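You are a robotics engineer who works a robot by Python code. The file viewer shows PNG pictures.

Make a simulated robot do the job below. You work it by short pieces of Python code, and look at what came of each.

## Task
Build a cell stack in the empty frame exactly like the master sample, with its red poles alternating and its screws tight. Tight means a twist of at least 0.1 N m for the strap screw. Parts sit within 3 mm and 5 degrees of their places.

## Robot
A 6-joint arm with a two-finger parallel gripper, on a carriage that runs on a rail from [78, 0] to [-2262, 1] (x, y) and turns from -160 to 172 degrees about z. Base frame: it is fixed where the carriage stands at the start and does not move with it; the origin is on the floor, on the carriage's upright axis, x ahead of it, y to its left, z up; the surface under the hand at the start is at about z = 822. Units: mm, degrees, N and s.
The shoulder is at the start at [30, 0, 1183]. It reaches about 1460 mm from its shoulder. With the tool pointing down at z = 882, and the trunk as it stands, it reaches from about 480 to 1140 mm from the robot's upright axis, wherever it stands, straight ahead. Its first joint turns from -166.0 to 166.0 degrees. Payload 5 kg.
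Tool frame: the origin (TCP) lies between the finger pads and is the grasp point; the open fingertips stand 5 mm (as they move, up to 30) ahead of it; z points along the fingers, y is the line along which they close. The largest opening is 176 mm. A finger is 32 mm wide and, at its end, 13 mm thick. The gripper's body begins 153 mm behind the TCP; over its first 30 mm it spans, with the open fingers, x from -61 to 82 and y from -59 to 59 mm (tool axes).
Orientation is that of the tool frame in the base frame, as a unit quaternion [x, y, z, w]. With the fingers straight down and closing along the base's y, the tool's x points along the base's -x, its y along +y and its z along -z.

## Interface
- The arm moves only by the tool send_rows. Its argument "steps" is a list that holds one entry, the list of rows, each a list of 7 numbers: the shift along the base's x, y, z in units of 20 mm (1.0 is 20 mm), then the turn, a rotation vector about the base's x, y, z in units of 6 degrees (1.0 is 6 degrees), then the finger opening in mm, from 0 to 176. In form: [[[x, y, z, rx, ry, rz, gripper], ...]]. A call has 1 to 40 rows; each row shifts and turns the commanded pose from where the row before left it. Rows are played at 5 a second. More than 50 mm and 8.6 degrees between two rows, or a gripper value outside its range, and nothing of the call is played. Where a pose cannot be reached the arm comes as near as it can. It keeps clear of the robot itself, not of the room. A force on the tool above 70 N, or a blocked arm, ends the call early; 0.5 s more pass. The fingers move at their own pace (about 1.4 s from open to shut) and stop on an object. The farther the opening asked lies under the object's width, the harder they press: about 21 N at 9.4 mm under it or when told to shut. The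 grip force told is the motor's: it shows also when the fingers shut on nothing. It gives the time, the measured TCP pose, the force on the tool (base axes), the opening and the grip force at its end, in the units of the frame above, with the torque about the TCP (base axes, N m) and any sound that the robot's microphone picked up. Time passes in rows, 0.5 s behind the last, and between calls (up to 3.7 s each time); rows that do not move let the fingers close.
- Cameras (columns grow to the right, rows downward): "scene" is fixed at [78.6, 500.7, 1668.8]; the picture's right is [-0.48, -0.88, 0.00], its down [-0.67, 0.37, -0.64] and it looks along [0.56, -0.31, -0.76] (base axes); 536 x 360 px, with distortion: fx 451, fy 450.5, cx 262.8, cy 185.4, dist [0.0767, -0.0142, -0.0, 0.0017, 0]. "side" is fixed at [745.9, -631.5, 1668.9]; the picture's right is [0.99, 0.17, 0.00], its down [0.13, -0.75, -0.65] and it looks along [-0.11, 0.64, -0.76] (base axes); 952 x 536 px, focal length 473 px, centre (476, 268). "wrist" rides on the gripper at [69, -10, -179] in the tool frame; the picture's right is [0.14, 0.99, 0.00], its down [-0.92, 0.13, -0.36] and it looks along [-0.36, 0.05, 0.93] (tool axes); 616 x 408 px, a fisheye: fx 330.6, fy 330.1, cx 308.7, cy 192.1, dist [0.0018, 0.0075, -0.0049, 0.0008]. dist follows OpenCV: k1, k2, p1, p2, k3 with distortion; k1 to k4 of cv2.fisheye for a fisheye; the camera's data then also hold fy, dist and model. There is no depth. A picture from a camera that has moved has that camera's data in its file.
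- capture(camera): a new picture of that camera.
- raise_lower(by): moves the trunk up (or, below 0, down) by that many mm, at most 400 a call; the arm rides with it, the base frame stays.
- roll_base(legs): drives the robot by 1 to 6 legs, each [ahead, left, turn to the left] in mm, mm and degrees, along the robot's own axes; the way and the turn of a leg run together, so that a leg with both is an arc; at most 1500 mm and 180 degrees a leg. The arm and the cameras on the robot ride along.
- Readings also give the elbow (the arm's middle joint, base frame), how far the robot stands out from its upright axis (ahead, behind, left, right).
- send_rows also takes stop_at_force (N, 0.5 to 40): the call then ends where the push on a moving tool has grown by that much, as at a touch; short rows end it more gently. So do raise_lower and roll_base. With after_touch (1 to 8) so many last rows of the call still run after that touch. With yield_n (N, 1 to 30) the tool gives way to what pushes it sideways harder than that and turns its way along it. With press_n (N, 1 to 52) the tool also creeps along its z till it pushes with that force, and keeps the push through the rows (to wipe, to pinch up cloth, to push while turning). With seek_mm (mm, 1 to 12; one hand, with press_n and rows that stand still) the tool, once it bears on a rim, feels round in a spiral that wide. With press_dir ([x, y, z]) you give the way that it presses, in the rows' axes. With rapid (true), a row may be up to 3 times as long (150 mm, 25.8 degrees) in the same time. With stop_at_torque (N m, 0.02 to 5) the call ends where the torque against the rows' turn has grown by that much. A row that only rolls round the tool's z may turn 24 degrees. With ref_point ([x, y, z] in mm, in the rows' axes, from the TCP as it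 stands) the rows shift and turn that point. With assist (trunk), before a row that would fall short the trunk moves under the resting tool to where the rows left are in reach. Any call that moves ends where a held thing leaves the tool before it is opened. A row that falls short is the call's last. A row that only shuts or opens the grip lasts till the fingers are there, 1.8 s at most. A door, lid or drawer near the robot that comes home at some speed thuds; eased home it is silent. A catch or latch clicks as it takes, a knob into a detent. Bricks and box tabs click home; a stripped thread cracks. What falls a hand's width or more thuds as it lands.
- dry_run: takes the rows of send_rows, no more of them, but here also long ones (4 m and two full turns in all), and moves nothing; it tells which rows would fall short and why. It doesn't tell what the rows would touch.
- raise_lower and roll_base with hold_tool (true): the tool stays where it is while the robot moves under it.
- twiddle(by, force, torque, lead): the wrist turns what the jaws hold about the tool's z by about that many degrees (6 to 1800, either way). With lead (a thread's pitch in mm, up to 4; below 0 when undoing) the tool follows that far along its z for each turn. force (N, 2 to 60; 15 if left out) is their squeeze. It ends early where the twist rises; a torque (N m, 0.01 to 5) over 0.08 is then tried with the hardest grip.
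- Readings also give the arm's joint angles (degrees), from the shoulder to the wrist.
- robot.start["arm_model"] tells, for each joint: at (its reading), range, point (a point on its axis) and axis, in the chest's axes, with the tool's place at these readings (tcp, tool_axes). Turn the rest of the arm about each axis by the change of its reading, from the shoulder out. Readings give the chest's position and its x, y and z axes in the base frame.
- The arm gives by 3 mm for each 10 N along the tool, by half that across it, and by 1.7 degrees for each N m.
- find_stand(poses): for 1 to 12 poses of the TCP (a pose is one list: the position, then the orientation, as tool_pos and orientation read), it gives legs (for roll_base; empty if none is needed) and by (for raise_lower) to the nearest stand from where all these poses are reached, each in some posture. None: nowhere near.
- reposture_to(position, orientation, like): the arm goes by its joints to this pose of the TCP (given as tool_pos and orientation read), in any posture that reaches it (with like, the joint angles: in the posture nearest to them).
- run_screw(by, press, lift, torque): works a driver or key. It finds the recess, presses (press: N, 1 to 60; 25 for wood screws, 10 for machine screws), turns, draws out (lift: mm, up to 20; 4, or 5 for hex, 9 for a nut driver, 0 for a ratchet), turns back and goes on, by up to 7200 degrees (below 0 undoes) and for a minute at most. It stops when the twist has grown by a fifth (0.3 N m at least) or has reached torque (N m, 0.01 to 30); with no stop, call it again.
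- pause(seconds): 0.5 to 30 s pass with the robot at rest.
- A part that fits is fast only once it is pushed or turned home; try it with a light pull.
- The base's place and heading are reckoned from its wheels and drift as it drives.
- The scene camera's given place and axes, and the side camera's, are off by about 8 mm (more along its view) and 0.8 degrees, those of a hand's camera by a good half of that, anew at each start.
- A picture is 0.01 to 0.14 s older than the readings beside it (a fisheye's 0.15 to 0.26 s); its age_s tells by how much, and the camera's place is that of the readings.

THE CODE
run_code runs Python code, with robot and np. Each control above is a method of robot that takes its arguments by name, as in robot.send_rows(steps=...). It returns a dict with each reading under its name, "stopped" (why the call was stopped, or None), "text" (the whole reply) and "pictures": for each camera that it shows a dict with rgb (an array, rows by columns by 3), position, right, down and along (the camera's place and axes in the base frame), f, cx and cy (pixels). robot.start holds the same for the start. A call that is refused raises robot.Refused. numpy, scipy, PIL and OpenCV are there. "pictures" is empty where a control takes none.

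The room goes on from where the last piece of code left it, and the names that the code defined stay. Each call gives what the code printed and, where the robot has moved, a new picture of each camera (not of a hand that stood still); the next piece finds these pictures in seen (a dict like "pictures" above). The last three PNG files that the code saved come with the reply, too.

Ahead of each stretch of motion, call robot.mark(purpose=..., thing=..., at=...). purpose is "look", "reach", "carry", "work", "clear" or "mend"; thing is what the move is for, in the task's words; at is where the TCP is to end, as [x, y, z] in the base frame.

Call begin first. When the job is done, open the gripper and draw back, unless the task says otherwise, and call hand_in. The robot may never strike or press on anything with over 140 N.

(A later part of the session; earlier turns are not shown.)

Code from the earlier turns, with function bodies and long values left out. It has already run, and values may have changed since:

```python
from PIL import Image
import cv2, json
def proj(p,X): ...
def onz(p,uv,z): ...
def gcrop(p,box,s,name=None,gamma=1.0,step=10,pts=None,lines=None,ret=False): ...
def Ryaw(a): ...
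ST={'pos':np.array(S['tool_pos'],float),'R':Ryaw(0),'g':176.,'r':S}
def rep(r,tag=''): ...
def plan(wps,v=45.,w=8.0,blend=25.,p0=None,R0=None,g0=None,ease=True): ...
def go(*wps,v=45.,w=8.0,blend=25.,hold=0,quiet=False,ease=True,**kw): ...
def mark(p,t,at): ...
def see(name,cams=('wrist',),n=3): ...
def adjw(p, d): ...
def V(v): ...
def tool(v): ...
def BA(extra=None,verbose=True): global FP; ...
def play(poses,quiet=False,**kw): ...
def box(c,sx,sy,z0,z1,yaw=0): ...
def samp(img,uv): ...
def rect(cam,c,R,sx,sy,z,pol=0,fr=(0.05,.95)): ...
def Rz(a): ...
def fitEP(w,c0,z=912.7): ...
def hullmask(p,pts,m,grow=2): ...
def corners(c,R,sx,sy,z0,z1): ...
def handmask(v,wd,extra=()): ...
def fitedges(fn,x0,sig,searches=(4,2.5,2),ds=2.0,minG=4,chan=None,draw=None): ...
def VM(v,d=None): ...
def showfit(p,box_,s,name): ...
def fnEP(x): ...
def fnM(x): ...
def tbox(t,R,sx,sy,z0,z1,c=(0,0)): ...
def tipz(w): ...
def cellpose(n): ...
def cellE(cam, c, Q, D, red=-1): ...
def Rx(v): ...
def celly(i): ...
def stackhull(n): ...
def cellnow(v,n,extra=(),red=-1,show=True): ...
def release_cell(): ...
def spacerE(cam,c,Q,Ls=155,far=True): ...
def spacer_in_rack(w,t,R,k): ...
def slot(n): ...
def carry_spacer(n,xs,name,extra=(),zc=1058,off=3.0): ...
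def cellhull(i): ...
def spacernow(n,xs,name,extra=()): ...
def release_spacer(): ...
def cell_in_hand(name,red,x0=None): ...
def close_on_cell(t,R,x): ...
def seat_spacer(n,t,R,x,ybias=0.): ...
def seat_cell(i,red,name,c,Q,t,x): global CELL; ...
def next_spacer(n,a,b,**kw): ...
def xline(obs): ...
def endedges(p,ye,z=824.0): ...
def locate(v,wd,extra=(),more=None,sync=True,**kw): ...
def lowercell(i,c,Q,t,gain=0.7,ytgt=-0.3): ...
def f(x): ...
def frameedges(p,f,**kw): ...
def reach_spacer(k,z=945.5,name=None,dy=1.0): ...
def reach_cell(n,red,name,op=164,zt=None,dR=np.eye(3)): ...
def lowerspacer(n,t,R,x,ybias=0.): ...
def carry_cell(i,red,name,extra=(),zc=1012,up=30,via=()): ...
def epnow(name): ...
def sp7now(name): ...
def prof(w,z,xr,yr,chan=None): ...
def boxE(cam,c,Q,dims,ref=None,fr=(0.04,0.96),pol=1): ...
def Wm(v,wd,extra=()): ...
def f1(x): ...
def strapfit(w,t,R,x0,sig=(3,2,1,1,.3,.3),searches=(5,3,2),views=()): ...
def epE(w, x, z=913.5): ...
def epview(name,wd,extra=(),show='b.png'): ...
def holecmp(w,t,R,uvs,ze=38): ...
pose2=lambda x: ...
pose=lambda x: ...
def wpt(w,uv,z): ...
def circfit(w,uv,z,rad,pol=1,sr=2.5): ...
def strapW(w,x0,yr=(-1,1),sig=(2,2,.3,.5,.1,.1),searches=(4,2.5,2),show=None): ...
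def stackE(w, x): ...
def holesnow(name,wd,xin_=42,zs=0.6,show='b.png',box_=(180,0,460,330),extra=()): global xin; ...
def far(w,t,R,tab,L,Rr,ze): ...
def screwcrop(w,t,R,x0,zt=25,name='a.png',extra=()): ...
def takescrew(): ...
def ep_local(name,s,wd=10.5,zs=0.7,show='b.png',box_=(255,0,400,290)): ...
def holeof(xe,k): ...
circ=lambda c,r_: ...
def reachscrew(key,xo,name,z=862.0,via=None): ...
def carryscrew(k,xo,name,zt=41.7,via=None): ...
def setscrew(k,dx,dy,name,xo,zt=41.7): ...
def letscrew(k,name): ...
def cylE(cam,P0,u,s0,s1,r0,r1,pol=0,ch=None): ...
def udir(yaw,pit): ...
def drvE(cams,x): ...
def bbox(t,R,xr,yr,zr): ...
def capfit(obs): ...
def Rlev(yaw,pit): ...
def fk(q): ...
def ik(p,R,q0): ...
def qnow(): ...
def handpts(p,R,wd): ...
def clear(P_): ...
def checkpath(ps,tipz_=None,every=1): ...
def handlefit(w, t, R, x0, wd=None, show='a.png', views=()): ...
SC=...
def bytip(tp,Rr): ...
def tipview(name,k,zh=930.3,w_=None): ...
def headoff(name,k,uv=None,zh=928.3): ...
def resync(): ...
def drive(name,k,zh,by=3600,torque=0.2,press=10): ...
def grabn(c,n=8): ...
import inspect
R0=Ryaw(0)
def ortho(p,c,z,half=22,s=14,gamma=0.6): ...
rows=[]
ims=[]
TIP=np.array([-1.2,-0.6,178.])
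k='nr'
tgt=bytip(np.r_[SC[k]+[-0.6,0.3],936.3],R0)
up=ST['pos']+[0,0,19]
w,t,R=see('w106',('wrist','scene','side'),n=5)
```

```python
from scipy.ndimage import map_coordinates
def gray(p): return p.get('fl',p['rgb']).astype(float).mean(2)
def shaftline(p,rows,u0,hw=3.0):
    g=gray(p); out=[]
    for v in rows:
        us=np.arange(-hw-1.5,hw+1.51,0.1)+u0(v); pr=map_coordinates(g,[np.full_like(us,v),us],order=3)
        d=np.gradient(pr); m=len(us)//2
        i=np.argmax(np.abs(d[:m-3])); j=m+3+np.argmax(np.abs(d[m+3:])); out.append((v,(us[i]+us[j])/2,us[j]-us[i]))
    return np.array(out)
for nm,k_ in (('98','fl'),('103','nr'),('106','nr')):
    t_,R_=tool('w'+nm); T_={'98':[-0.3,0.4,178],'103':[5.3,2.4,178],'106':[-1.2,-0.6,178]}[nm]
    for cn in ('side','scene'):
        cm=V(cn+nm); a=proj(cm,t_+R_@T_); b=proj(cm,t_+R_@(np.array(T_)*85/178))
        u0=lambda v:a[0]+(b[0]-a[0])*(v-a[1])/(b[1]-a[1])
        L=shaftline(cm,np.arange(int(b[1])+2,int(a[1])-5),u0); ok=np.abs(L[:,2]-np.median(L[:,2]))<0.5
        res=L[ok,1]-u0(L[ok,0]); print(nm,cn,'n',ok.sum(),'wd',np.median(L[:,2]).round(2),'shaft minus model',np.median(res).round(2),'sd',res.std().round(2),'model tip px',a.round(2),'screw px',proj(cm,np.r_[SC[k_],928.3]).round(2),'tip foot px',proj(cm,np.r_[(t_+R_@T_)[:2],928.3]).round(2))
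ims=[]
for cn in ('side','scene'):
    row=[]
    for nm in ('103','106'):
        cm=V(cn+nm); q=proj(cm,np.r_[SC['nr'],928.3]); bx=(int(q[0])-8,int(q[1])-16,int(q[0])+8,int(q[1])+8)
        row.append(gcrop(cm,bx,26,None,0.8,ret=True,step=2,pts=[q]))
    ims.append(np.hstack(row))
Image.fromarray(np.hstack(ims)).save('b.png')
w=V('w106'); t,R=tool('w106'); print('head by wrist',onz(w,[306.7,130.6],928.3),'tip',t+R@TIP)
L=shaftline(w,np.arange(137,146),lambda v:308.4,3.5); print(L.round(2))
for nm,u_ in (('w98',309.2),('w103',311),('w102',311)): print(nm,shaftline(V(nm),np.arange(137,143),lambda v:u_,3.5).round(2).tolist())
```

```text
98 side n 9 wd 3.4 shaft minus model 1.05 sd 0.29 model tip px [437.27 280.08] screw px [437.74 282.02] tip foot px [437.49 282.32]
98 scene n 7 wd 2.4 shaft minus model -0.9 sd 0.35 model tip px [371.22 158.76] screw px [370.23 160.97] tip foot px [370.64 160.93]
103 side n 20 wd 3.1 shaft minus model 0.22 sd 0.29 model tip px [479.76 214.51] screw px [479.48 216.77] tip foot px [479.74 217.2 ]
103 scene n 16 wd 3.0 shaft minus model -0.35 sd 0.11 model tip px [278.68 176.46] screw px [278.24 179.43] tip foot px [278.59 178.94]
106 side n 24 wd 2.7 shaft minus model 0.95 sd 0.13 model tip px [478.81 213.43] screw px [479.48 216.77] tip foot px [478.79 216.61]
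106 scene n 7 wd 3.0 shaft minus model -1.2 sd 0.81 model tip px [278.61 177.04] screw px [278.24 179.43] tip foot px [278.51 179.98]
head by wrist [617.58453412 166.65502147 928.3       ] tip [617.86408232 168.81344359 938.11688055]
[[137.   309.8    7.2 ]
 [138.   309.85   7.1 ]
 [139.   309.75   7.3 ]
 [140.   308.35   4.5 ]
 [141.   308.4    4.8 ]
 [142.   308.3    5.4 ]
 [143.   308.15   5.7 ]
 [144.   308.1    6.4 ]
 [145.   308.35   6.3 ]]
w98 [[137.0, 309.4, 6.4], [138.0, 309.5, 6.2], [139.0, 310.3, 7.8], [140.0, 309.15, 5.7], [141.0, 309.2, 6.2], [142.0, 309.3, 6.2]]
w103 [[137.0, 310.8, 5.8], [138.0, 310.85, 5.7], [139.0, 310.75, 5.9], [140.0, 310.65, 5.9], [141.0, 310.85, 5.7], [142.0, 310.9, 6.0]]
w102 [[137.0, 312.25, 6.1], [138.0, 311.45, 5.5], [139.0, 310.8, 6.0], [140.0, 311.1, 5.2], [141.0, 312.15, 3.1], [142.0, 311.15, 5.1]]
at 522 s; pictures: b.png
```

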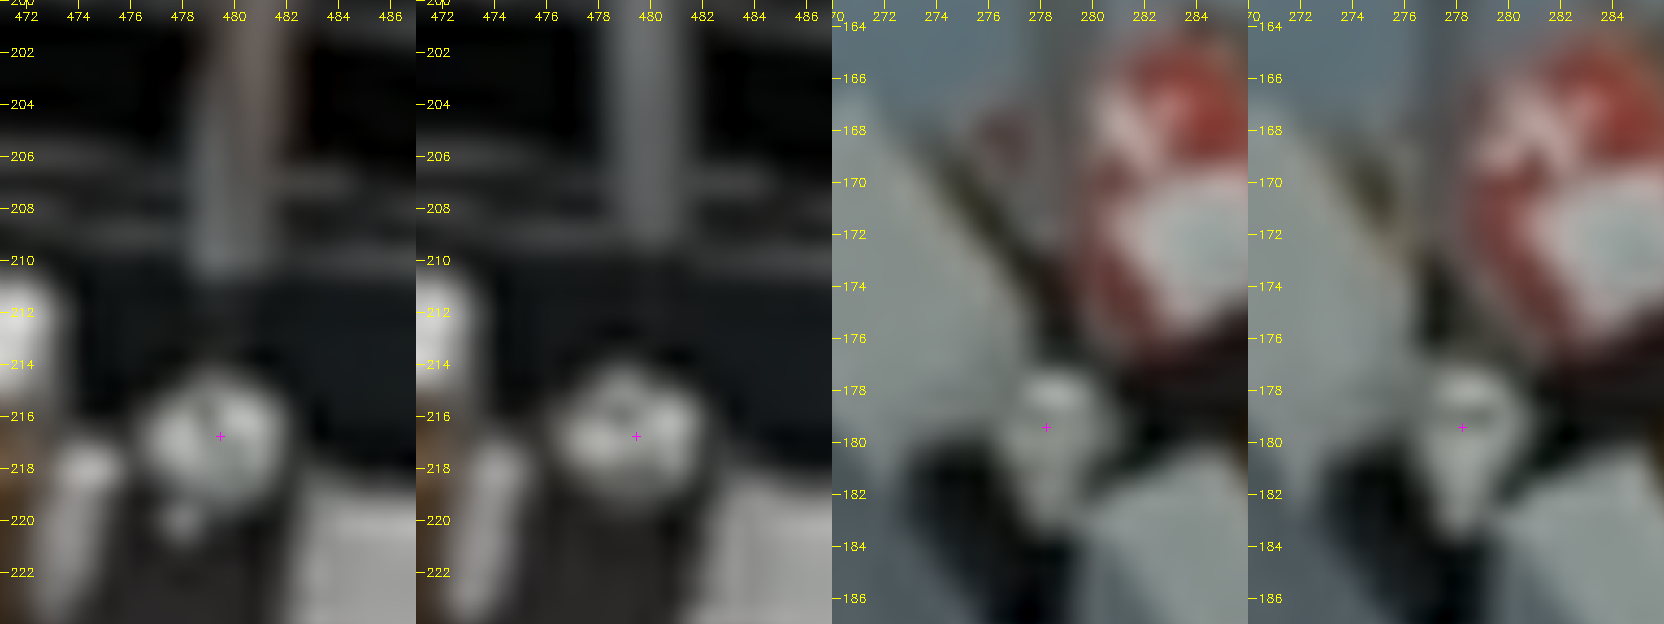

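```python
r=go((ST['pos']+[-0.6,-1.9,-1.5],R0,0,3),hold=3)
def aimcheck(nm,k_,T_=None,zh=928.3):
    T_=TIP if T_ is None else np.array(T_)
    t_,R_=tool('w'+nm); ims=[]
    for cn in ('side','scene'):
        cm=V(cn+nm); a=proj(cm,t_+R_@T_); b=proj(cm,t_+R_@(np.array(T_)*85/178))
        u0=lambda v:a[0]+(b[0]-a[0])*(v-a[1])/(b[1]-a[1])
        L=shaftline(cm,np.arange(int(b[1])+2,int(a[1])-5),u0); ok=np.abs(L[:,2]-np.median(L[:,2]))<0.5
        res=L[ok,1]-u0(L[ok,0]); ft=proj(cm,np.r_[(t_+R_@T_)[:2],zh]); q=proj(cm,np.r_[SC[k_],zh])
        print(cn,'n',ok.sum(),'res',np.median(res).round(2),'sd',res.std().round(2),'foot u',(ft[0]+np.median(res)).round(2),'screw px',q.round(2))
        bx=(int(q[0])-8,int(q[1])-18,int(q[0])+8,int(q[1])+6); ims.append(gcrop(cm,bx,26,None,0.8,ret=True,step=2,pts=[[ft[0]+np.median(res),ft[1]]]))
    w_=V('w'+nm); q=proj(w_,np.r_[(t_+R_@T_)[:2],zh]); bx=(int(q[0])-12,int(q[1])-10,int(q[0])+12,int(q[1])+14)
    ims.append(gcrop(w_,bx,26,None,0.7,ret=True,step=2,pts=[q],lines=[circ(np.r_[(t_+R_@T_)[:2],zh],5.9)]))
    Image.fromarray(np.hstack(ims)).save('a.png'); print('tip',(t_+R_@T_).round(2))
w,t,R=see('w107',('wrist','scene','side'),n=6); aimcheck('107','nr')
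```

```text
t 522.9 pos [ 615.2  168.1 1113.6] err [-1.9  0.6  0.8] rerr [ 0.11 -0.11  0.  ] F [0.1, 0.0, -0.9] T [-0.01, 0.02, 0.04] w 33.3 gf 18.9 stop None {}
w107 tool [ 616.93  168.9  1113.7 ] cmd [ 617.1   167.54 1112.8 ] d [-0.17  1.36  0.9 ] rerr [ 0.01 -0.08  0.05]
side n 17 res 0.1 sd 0.39 foot u 479.08 screw px [479.48 216.77]
scene n 15 res -0.25 sd 0.17 foot u 278.33 screw px [278.24 179.43]
tip [618.37 168.35 935.7 ]
at 523 s; pictures: scene, wrist, side, a.png
```

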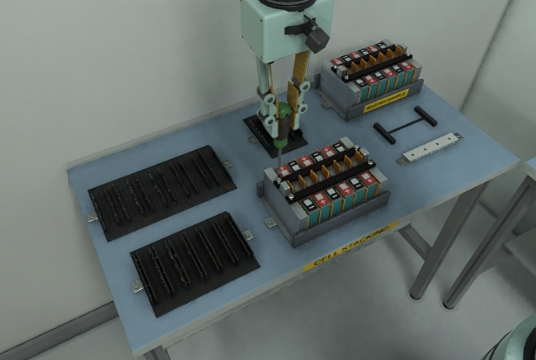

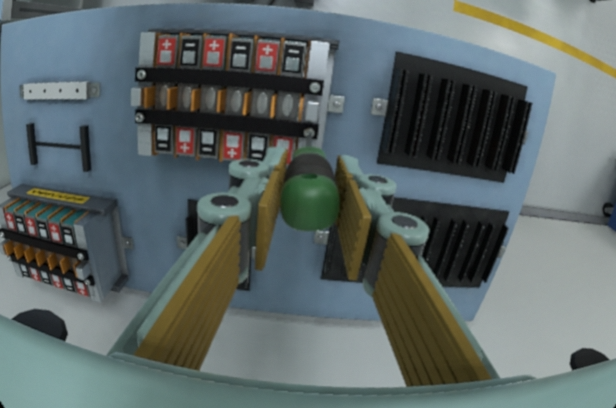

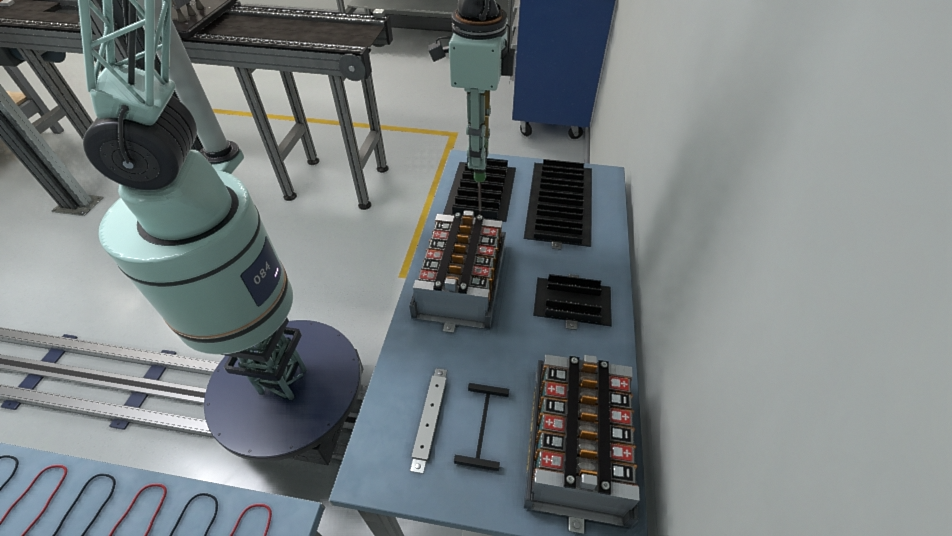

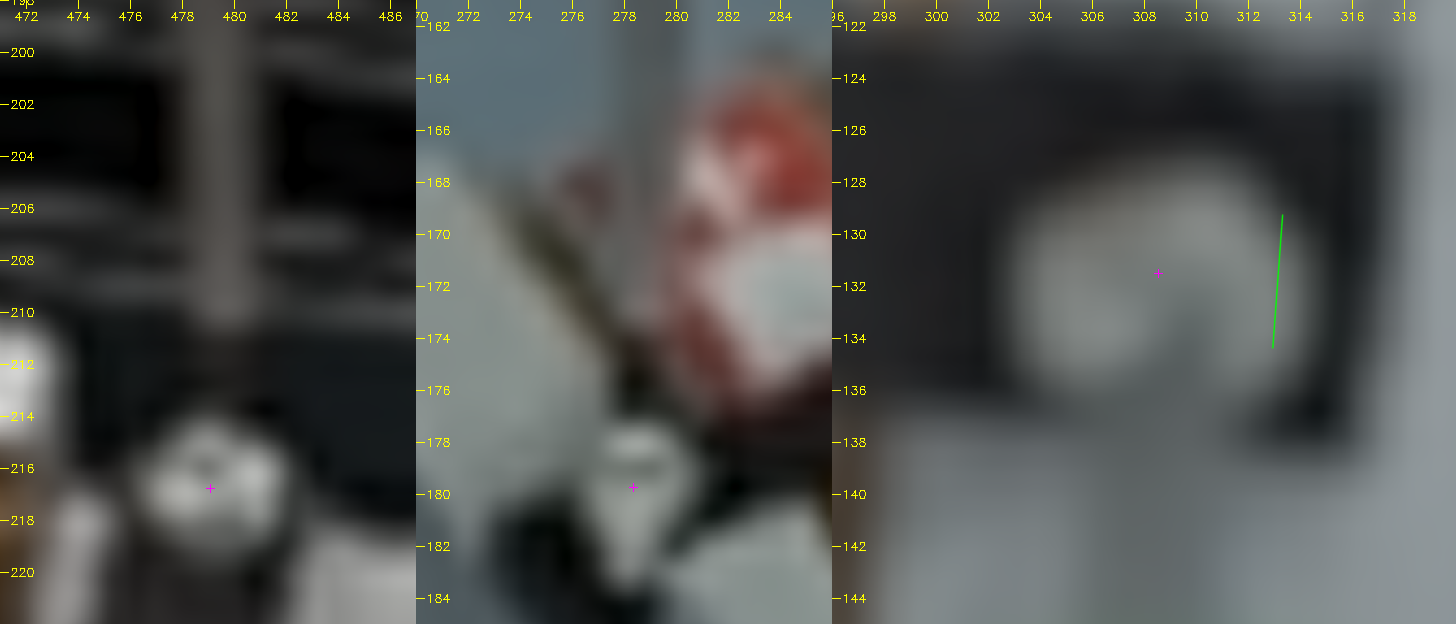

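```python
mark('work','strap screw',ST['pos']-[0,0,12])
w,t,R=drive('w108','nr',928)
```

```text
{'clock': 544.4, 'tool_pos': [611.3, 171.2, 1035.8], 'force': [-0.2, 0.8, -0.9], 'torque': [0.12, 0.06, -0.02], 'width': 33.0, 'turned': 0.0, 'stopped': 'no touch within 4 cm'} -85.1
turned: 0.0
stopped: no touch within 4 cm
w108 tool [ 610.74  172.21 1035.32] cmd [ 611.7  171.7 1036.3] d [-0.96  0.51 -0.98] rerr [ 0.03 -0.14  0.08]
tip [618.83 185.37 857.99] screw [619.50160383 168.53815655]
lean [2.44 3.84]
at 544 s; pictures: scene, wrist, side, a.png, b.png, c.png
```

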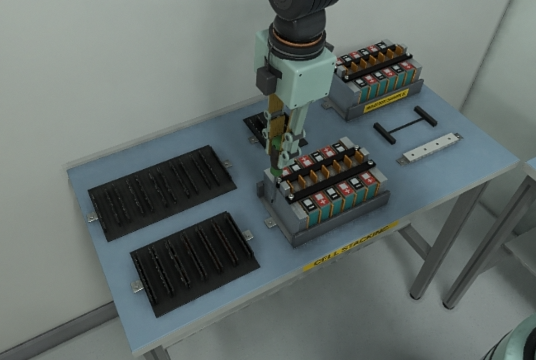

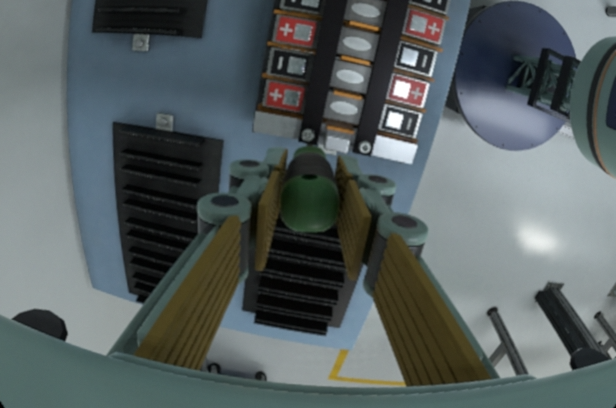

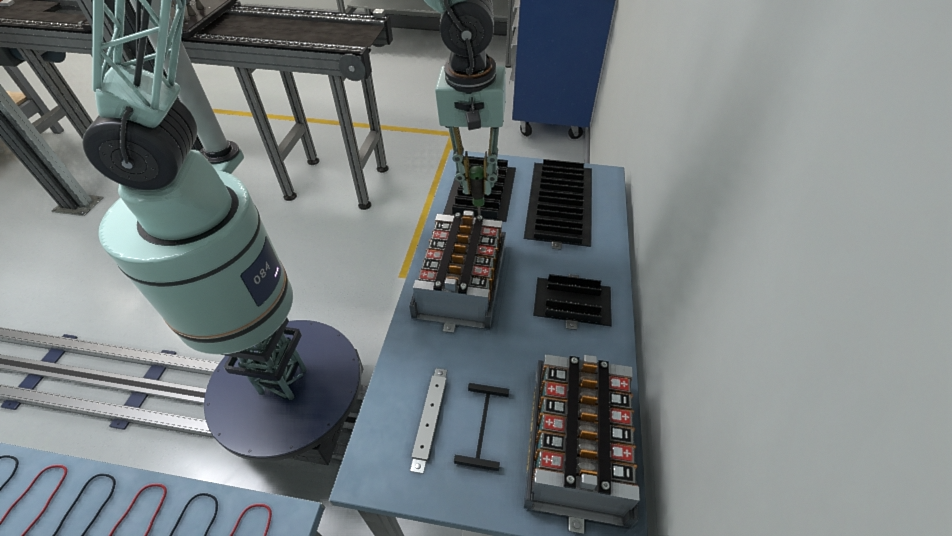

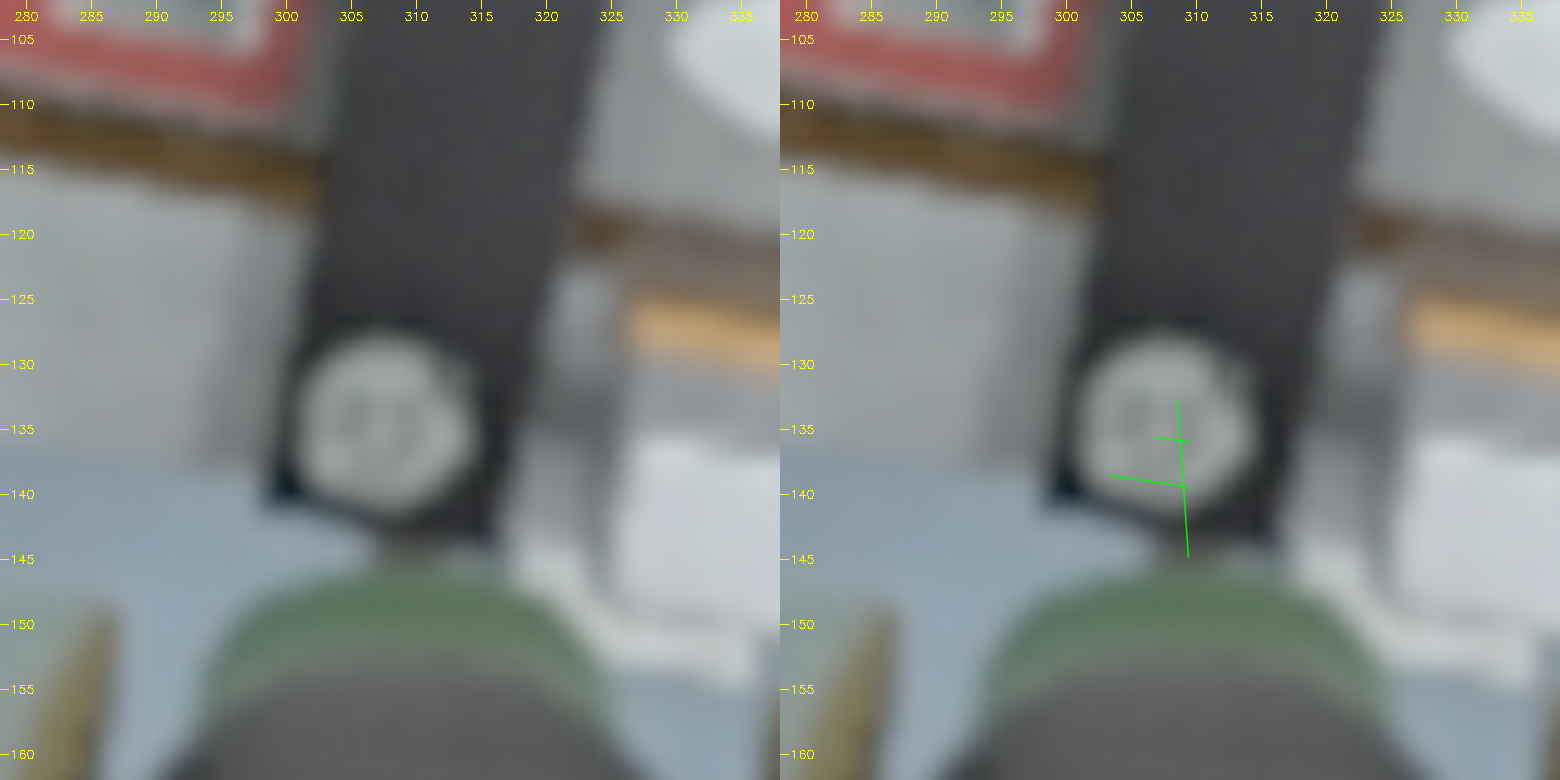

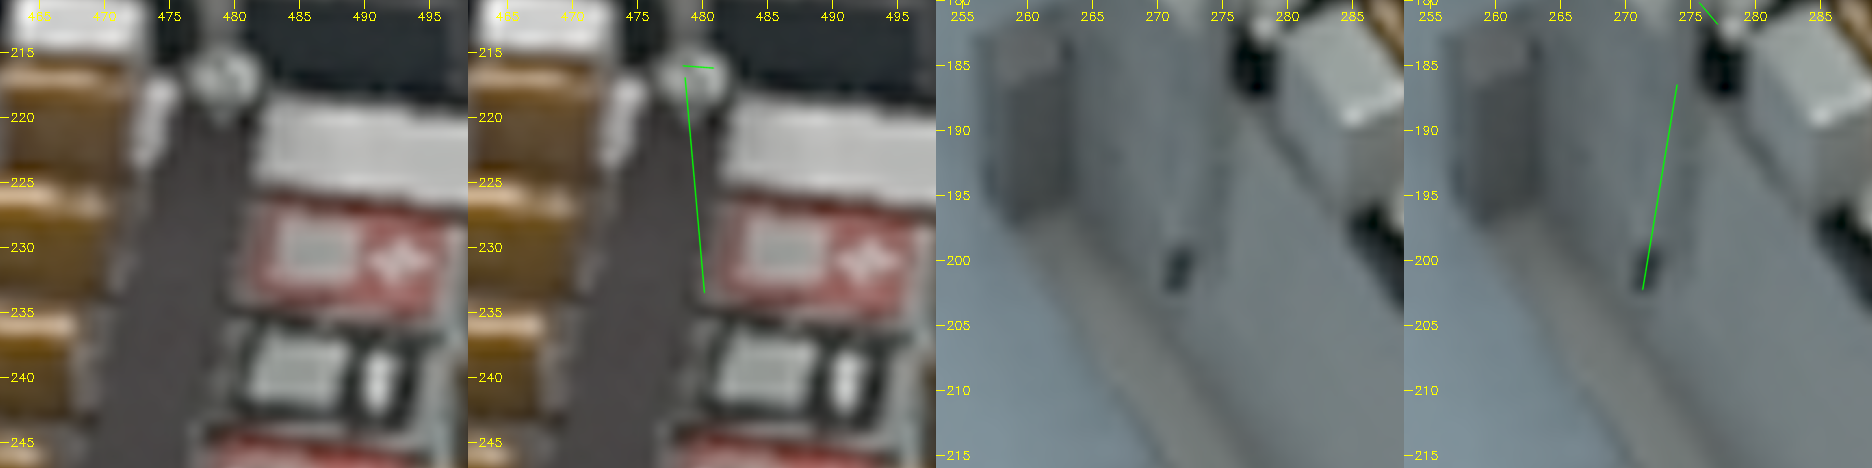

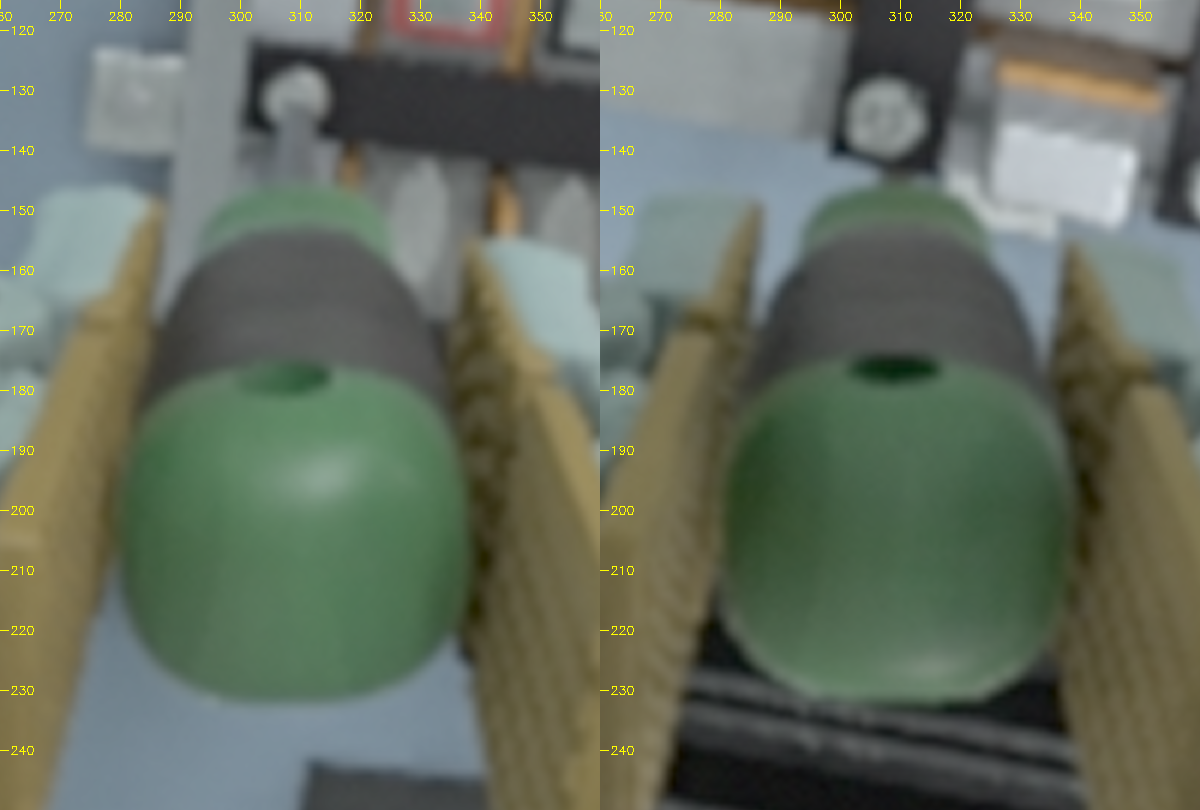

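```python
am=robot.start['arm_model']; print([(j['at'],j['range']) for j in am['joints']] if isinstance(am,dict) and 'joints' in am else am)
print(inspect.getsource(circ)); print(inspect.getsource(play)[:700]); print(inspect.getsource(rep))
print(ST['r']['joint angles'], np.degrees(np.arctan2(-ST['R'][1,0],-ST['R'][0,0])))
print(Ryaw(30))
w,t,R=see('w109',('wrist','scene','side'),n=6)
ims=[]
for cn in ('side','scene'):
    row=[]
    for nm in ('107','109'):
        cm=V(cn+nm); q=proj(cm,np.r_[(SC['nr']+SC['nl'])/2,915]); bx=(int(q[0])-36,int(q[1])-28,int(q[0])+36,int(q[1])+28)
        row.append(gcrop(cm,bx,9,None,0.6,ret=True,step=10))
    ims.append(np.hstack(row))
Image.fromarray(np.vstack(ims)).save('b.png')
gcrop(w,(240,0,450,180),6,'a.png',0.6)
```

```text
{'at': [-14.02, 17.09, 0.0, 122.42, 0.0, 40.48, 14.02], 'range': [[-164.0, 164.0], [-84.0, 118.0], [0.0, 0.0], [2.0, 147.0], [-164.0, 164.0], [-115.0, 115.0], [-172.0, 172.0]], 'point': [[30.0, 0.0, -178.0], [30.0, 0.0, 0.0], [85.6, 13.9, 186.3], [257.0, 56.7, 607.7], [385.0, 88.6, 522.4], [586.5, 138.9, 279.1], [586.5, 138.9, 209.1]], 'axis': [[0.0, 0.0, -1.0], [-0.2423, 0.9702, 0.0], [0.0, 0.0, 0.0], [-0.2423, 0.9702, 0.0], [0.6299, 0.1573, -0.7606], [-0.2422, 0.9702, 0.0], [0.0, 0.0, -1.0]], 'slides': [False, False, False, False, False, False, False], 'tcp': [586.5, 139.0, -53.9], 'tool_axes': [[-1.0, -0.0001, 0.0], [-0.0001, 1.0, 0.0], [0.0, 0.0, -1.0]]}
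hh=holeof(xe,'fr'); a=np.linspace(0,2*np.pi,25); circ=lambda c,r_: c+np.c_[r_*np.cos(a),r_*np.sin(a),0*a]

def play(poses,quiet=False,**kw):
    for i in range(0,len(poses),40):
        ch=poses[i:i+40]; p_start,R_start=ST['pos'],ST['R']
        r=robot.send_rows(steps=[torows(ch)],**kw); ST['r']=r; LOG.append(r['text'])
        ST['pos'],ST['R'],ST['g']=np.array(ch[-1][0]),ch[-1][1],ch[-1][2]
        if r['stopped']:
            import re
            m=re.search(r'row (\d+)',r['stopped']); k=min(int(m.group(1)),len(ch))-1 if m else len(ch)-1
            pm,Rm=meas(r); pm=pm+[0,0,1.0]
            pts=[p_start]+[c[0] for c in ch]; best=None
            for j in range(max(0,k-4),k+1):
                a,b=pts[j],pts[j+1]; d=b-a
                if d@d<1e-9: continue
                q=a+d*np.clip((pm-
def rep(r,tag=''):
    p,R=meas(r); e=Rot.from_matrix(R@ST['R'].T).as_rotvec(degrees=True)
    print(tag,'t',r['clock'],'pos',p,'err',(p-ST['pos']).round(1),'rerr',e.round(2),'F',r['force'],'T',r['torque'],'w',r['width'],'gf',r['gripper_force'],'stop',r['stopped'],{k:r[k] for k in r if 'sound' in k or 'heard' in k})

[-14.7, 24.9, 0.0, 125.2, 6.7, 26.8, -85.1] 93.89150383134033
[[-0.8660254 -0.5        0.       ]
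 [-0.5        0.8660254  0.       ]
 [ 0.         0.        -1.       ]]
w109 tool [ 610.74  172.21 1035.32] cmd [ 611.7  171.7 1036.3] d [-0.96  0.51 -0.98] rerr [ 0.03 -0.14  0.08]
at 544 s; pictures: b.png, a.png
```

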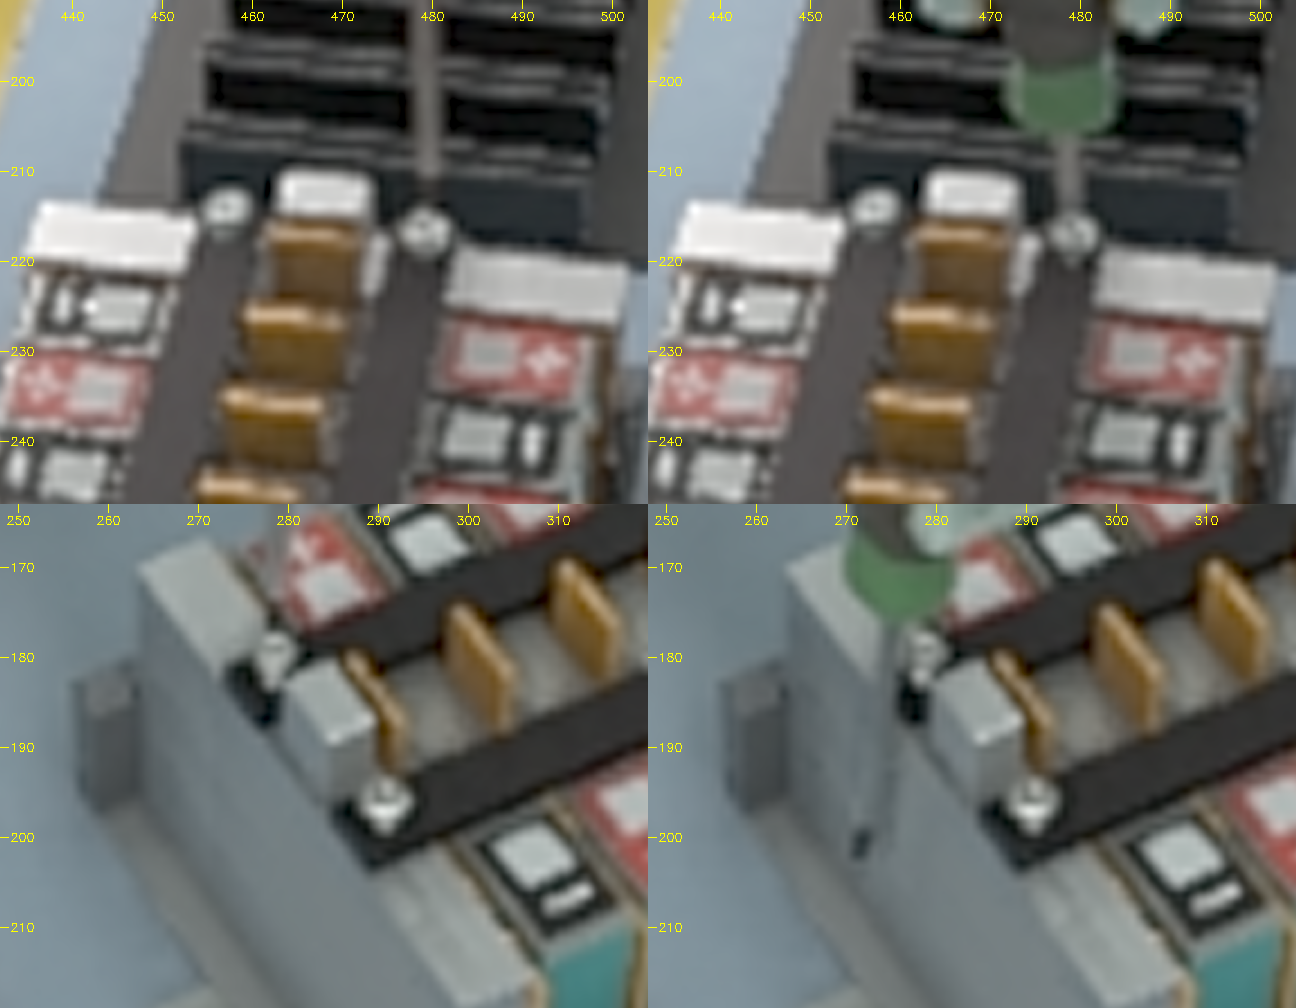

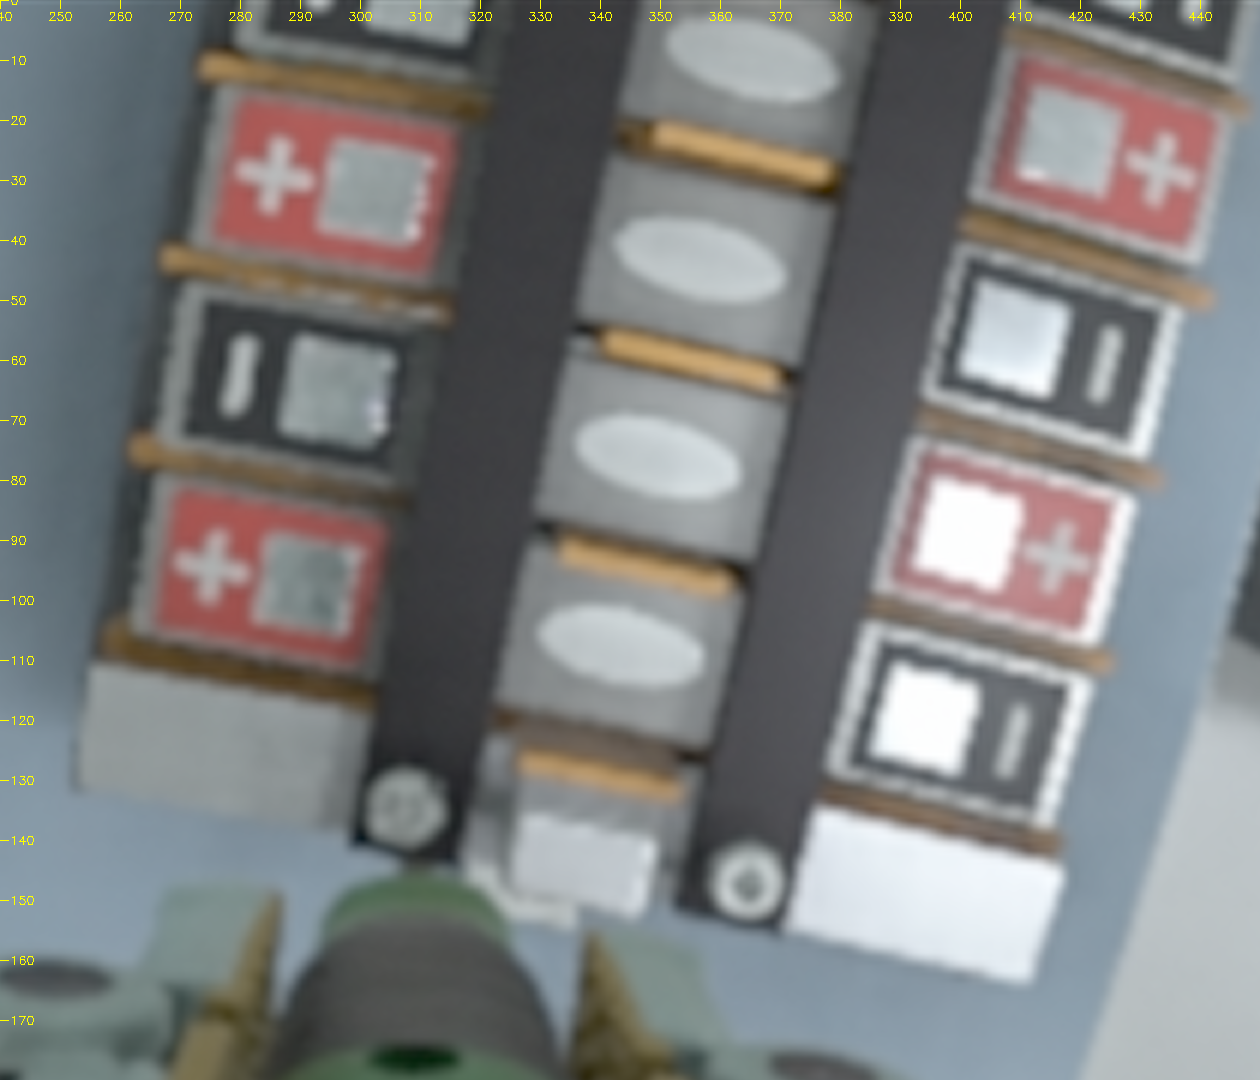

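```python
def circ(c,r_):
    an=np.linspace(0,2*np.pi,25); return np.asarray(c,float)+np.c_[r_*np.cos(an),r_*np.sin(an),0*an]
TIP=np.array([-0.8,-0.2,178.])
k='nr'; YS=152.; RS=Ryaw(YS)
tgt=bytip(np.r_[SC[k]+[-0.3,-0.6],935.5],RS)
mark('mend','strap screw',tgt)
p0=ST['pos']
wps=[(p0+[0,1.5,25],None,0,14),(p0+[0,1.5,86],None,0,25),(tgt+[0,0,7],RS,0,12),(tgt,RS,0,5)]
ps=plan(wps,45,8,4)
for p_,R_,g_ in ps: print((p_+R_@TIP).round(1),end=' ')
r=play(ps+[ps[-1]]*3)
w,t,R=see('w110',('wrist','scene','side'),n=6); print(r['joint angles']); aimcheck('110','nr')
Image.fromarray(np.hstack([gcrop(V(n),(280,105,340,240),7,None,0.6,step=10,ret=True) for n in ('w98','w107','w110')])).save('c.png')
```

```text
[619.  184.7 866. ] [619.  185.5 879. ] [619.  185.8 898.4] [619.  185.8 921.7] [619.8 185.2 943.7] [618.8 183.8 944. ] [618.  182.1 944. ] [617.6 180.  943.9] [617.5 177.7 943.5] [617.6 175.3 943.2] [617.9 172.8 942.9] [618.3 170.4 942.4] [618.8 168.2 941.4] [619.2 167.9 937.1] [619.2 167.9 935.5]  t 548.1 pos [ 619.5  166.4 1113.7] err [-0.3 -1.   0.2] rerr [-0.22 -0.42 -0.02] F [0.1, -0.4, -1.2] T [0.0, -0.04, -0.02] w 33.0 gf 19.6 stop None {}
w110 tool [ 619.49  167.7  1114.26] cmd [ 619.81  167.39 1113.5 ] d [-0.32  0.31  0.76] rerr [-0.02 -0.47  0.02]
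[-16.0, 20.7, 0.0, 118.8, -0.3, 40.2, -135.8]
side n 24 res -1.03 sd 0.04 foot u 478.78 screw px [479.48 216.77]
scene n 8 res 0.55 sd 0.09 foot u 278.74 screw px [278.24 179.43]
tip [620.33 168.2  936.26]
at 548 s; pictures: scene, wrist, side, a.png, c.png
```

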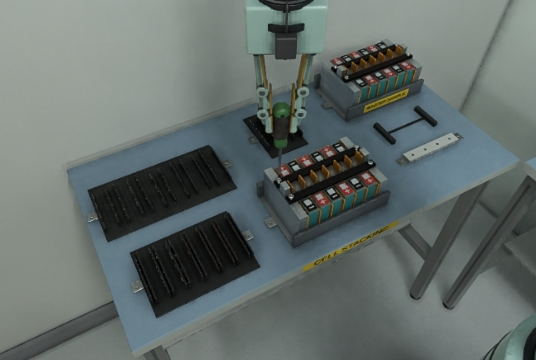

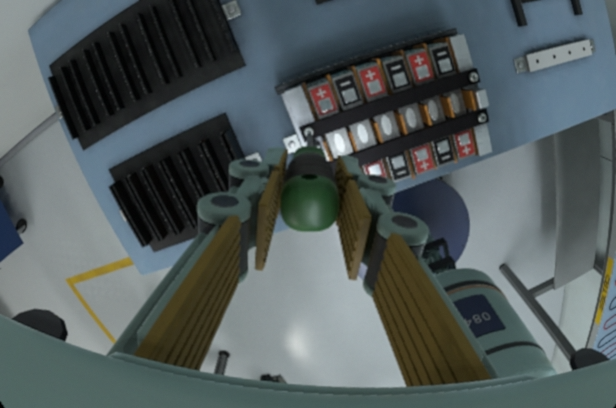

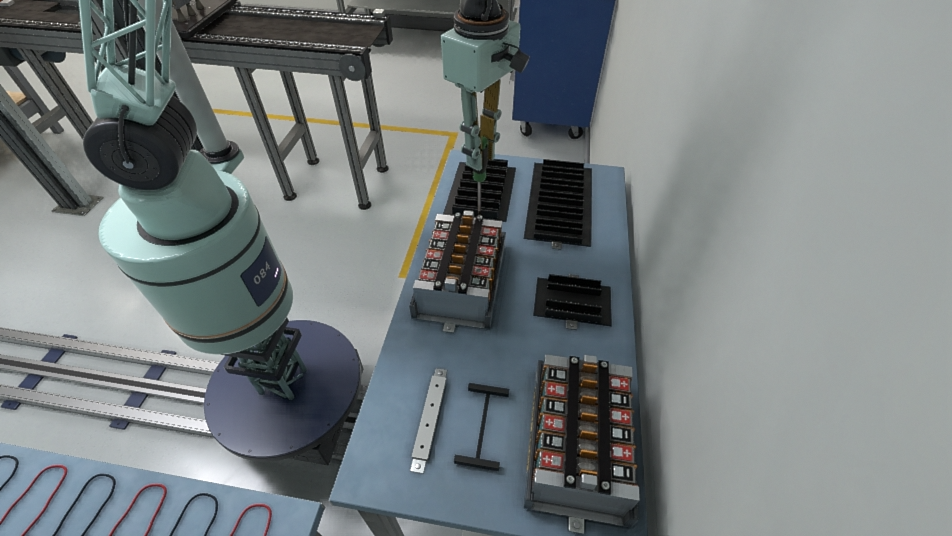

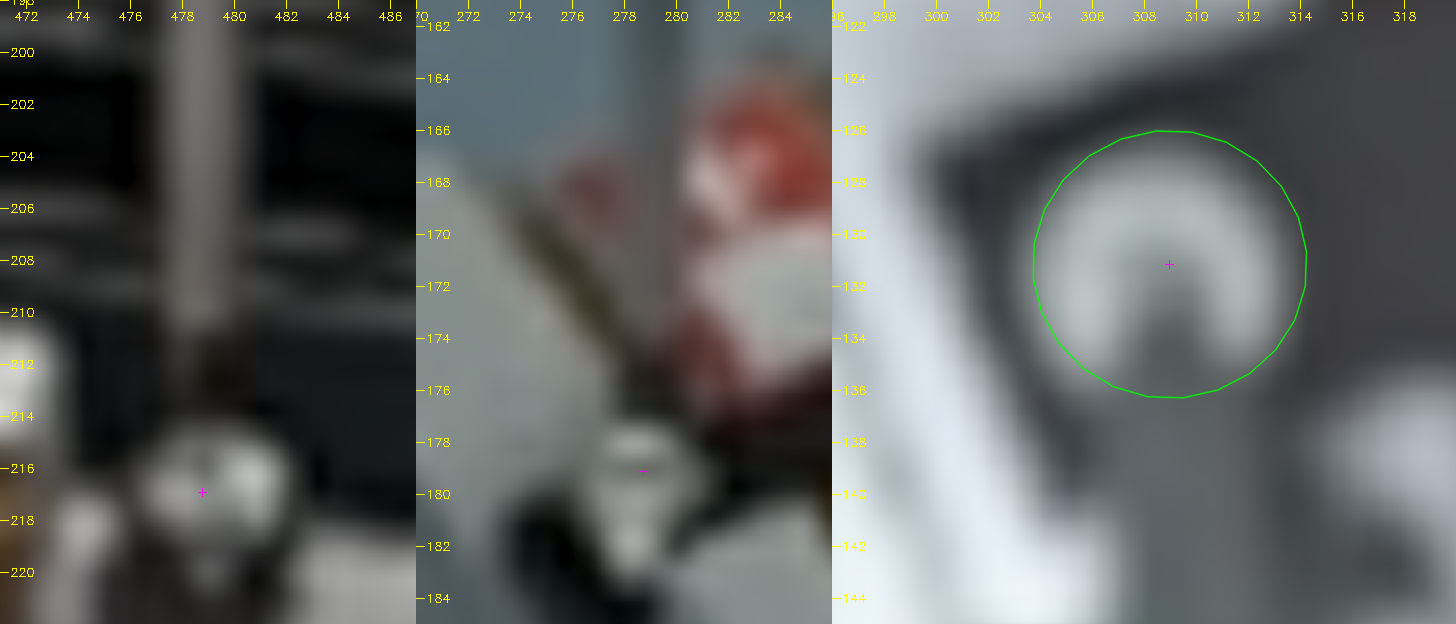

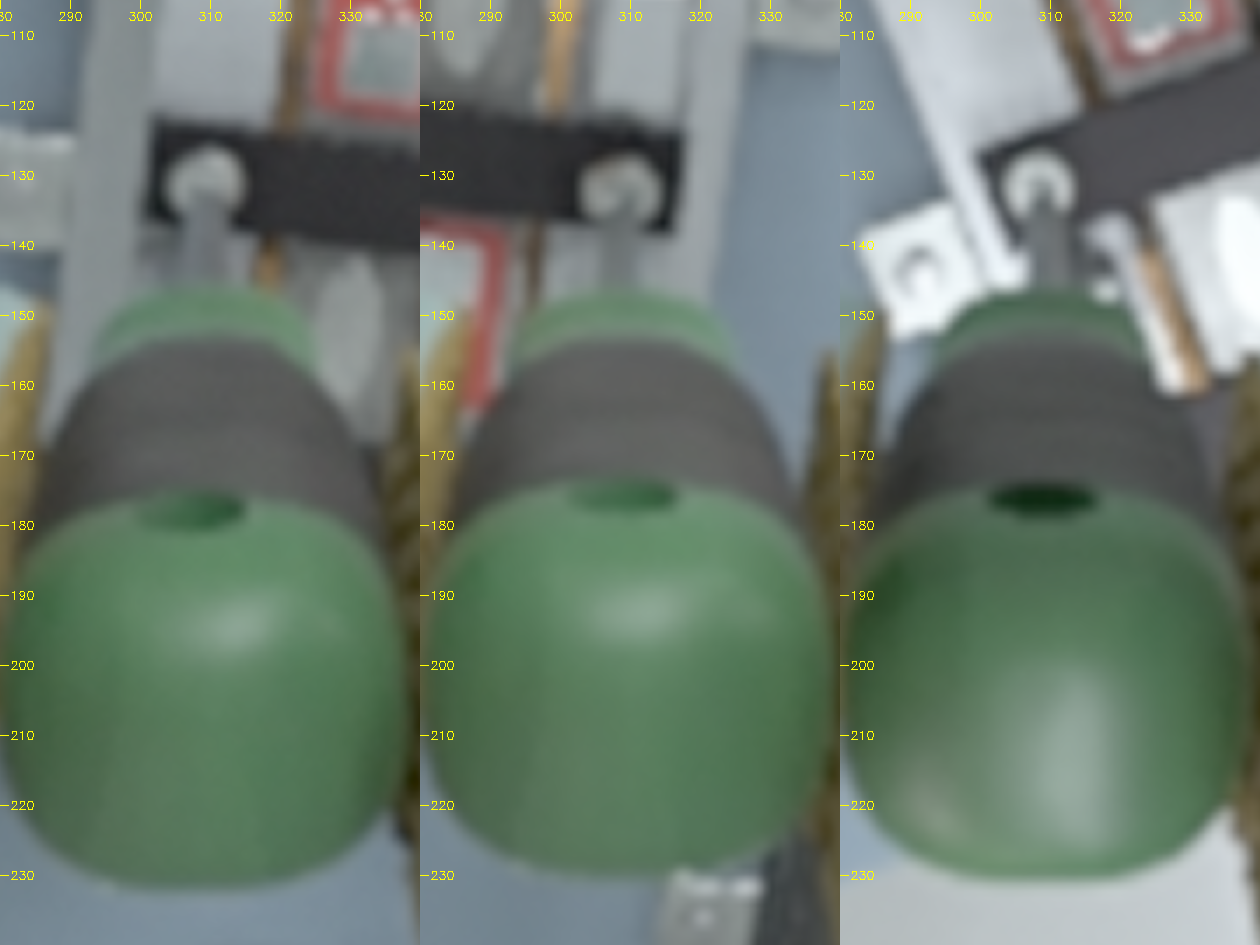

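```python
mark('work','strap screw',ST['pos']-[0,0,12])
p0=ST['pos'].copy()
ps=[(p0+[0.6*min(1,i/2),0.6*min(1,i/2),-1.0*i],RS,0) for i in range(1,13)]
r=play(ps,stop_at_force=3.5); print(r['text'][-200:]); print('cmd',ST['pos'])
w,t,R=see('w111',('wrist','scene','side'),n=6); aimcheck('111','nr')
```

```text
t 550.2 pos [ 620.6  168.2 1106.8] err [ 0.2  0.2 -1. ] rerr [-0.22 -0.42 -0.02] F [-0.2, 0.6, 1.4] T [-0.04, 0.06, 0.01] w 33.0 gf 19.3 stop stopped in row 8: the force on the tool changed by as much as was asked; the commanded pose now lies on the row's line, as far along as the tool got {}
0.0, 0.0001], [0.0, 1.0, 0.0], [-0.0001, 0.0, 1.0]]
stopped in row 8: the force on the tool changed by as much as was asked; the commanded pose now lies on the row's line, as far along as the tool got
cmd [ 620.41406759  167.98598978 1107.8       ]
w111 tool [ 619.15  167.31 1107.8 ] cmd [ 620.41  167.99 1107.8 ] d [-1.26 -0.67 -0.  ] rerr [ 0.01 -0.36 -0.  ]
side n 13 res -0.35 sd 0.32 foot u 479.14 screw px [479.48 216.77]
scene n 15 res -0.5 sd 0.13 foot u 277.97 screw px [278.24 179.43]
tip [619.64 167.9  929.8 ]
at 550 s; pictures: scene, wrist, side, a.png
```

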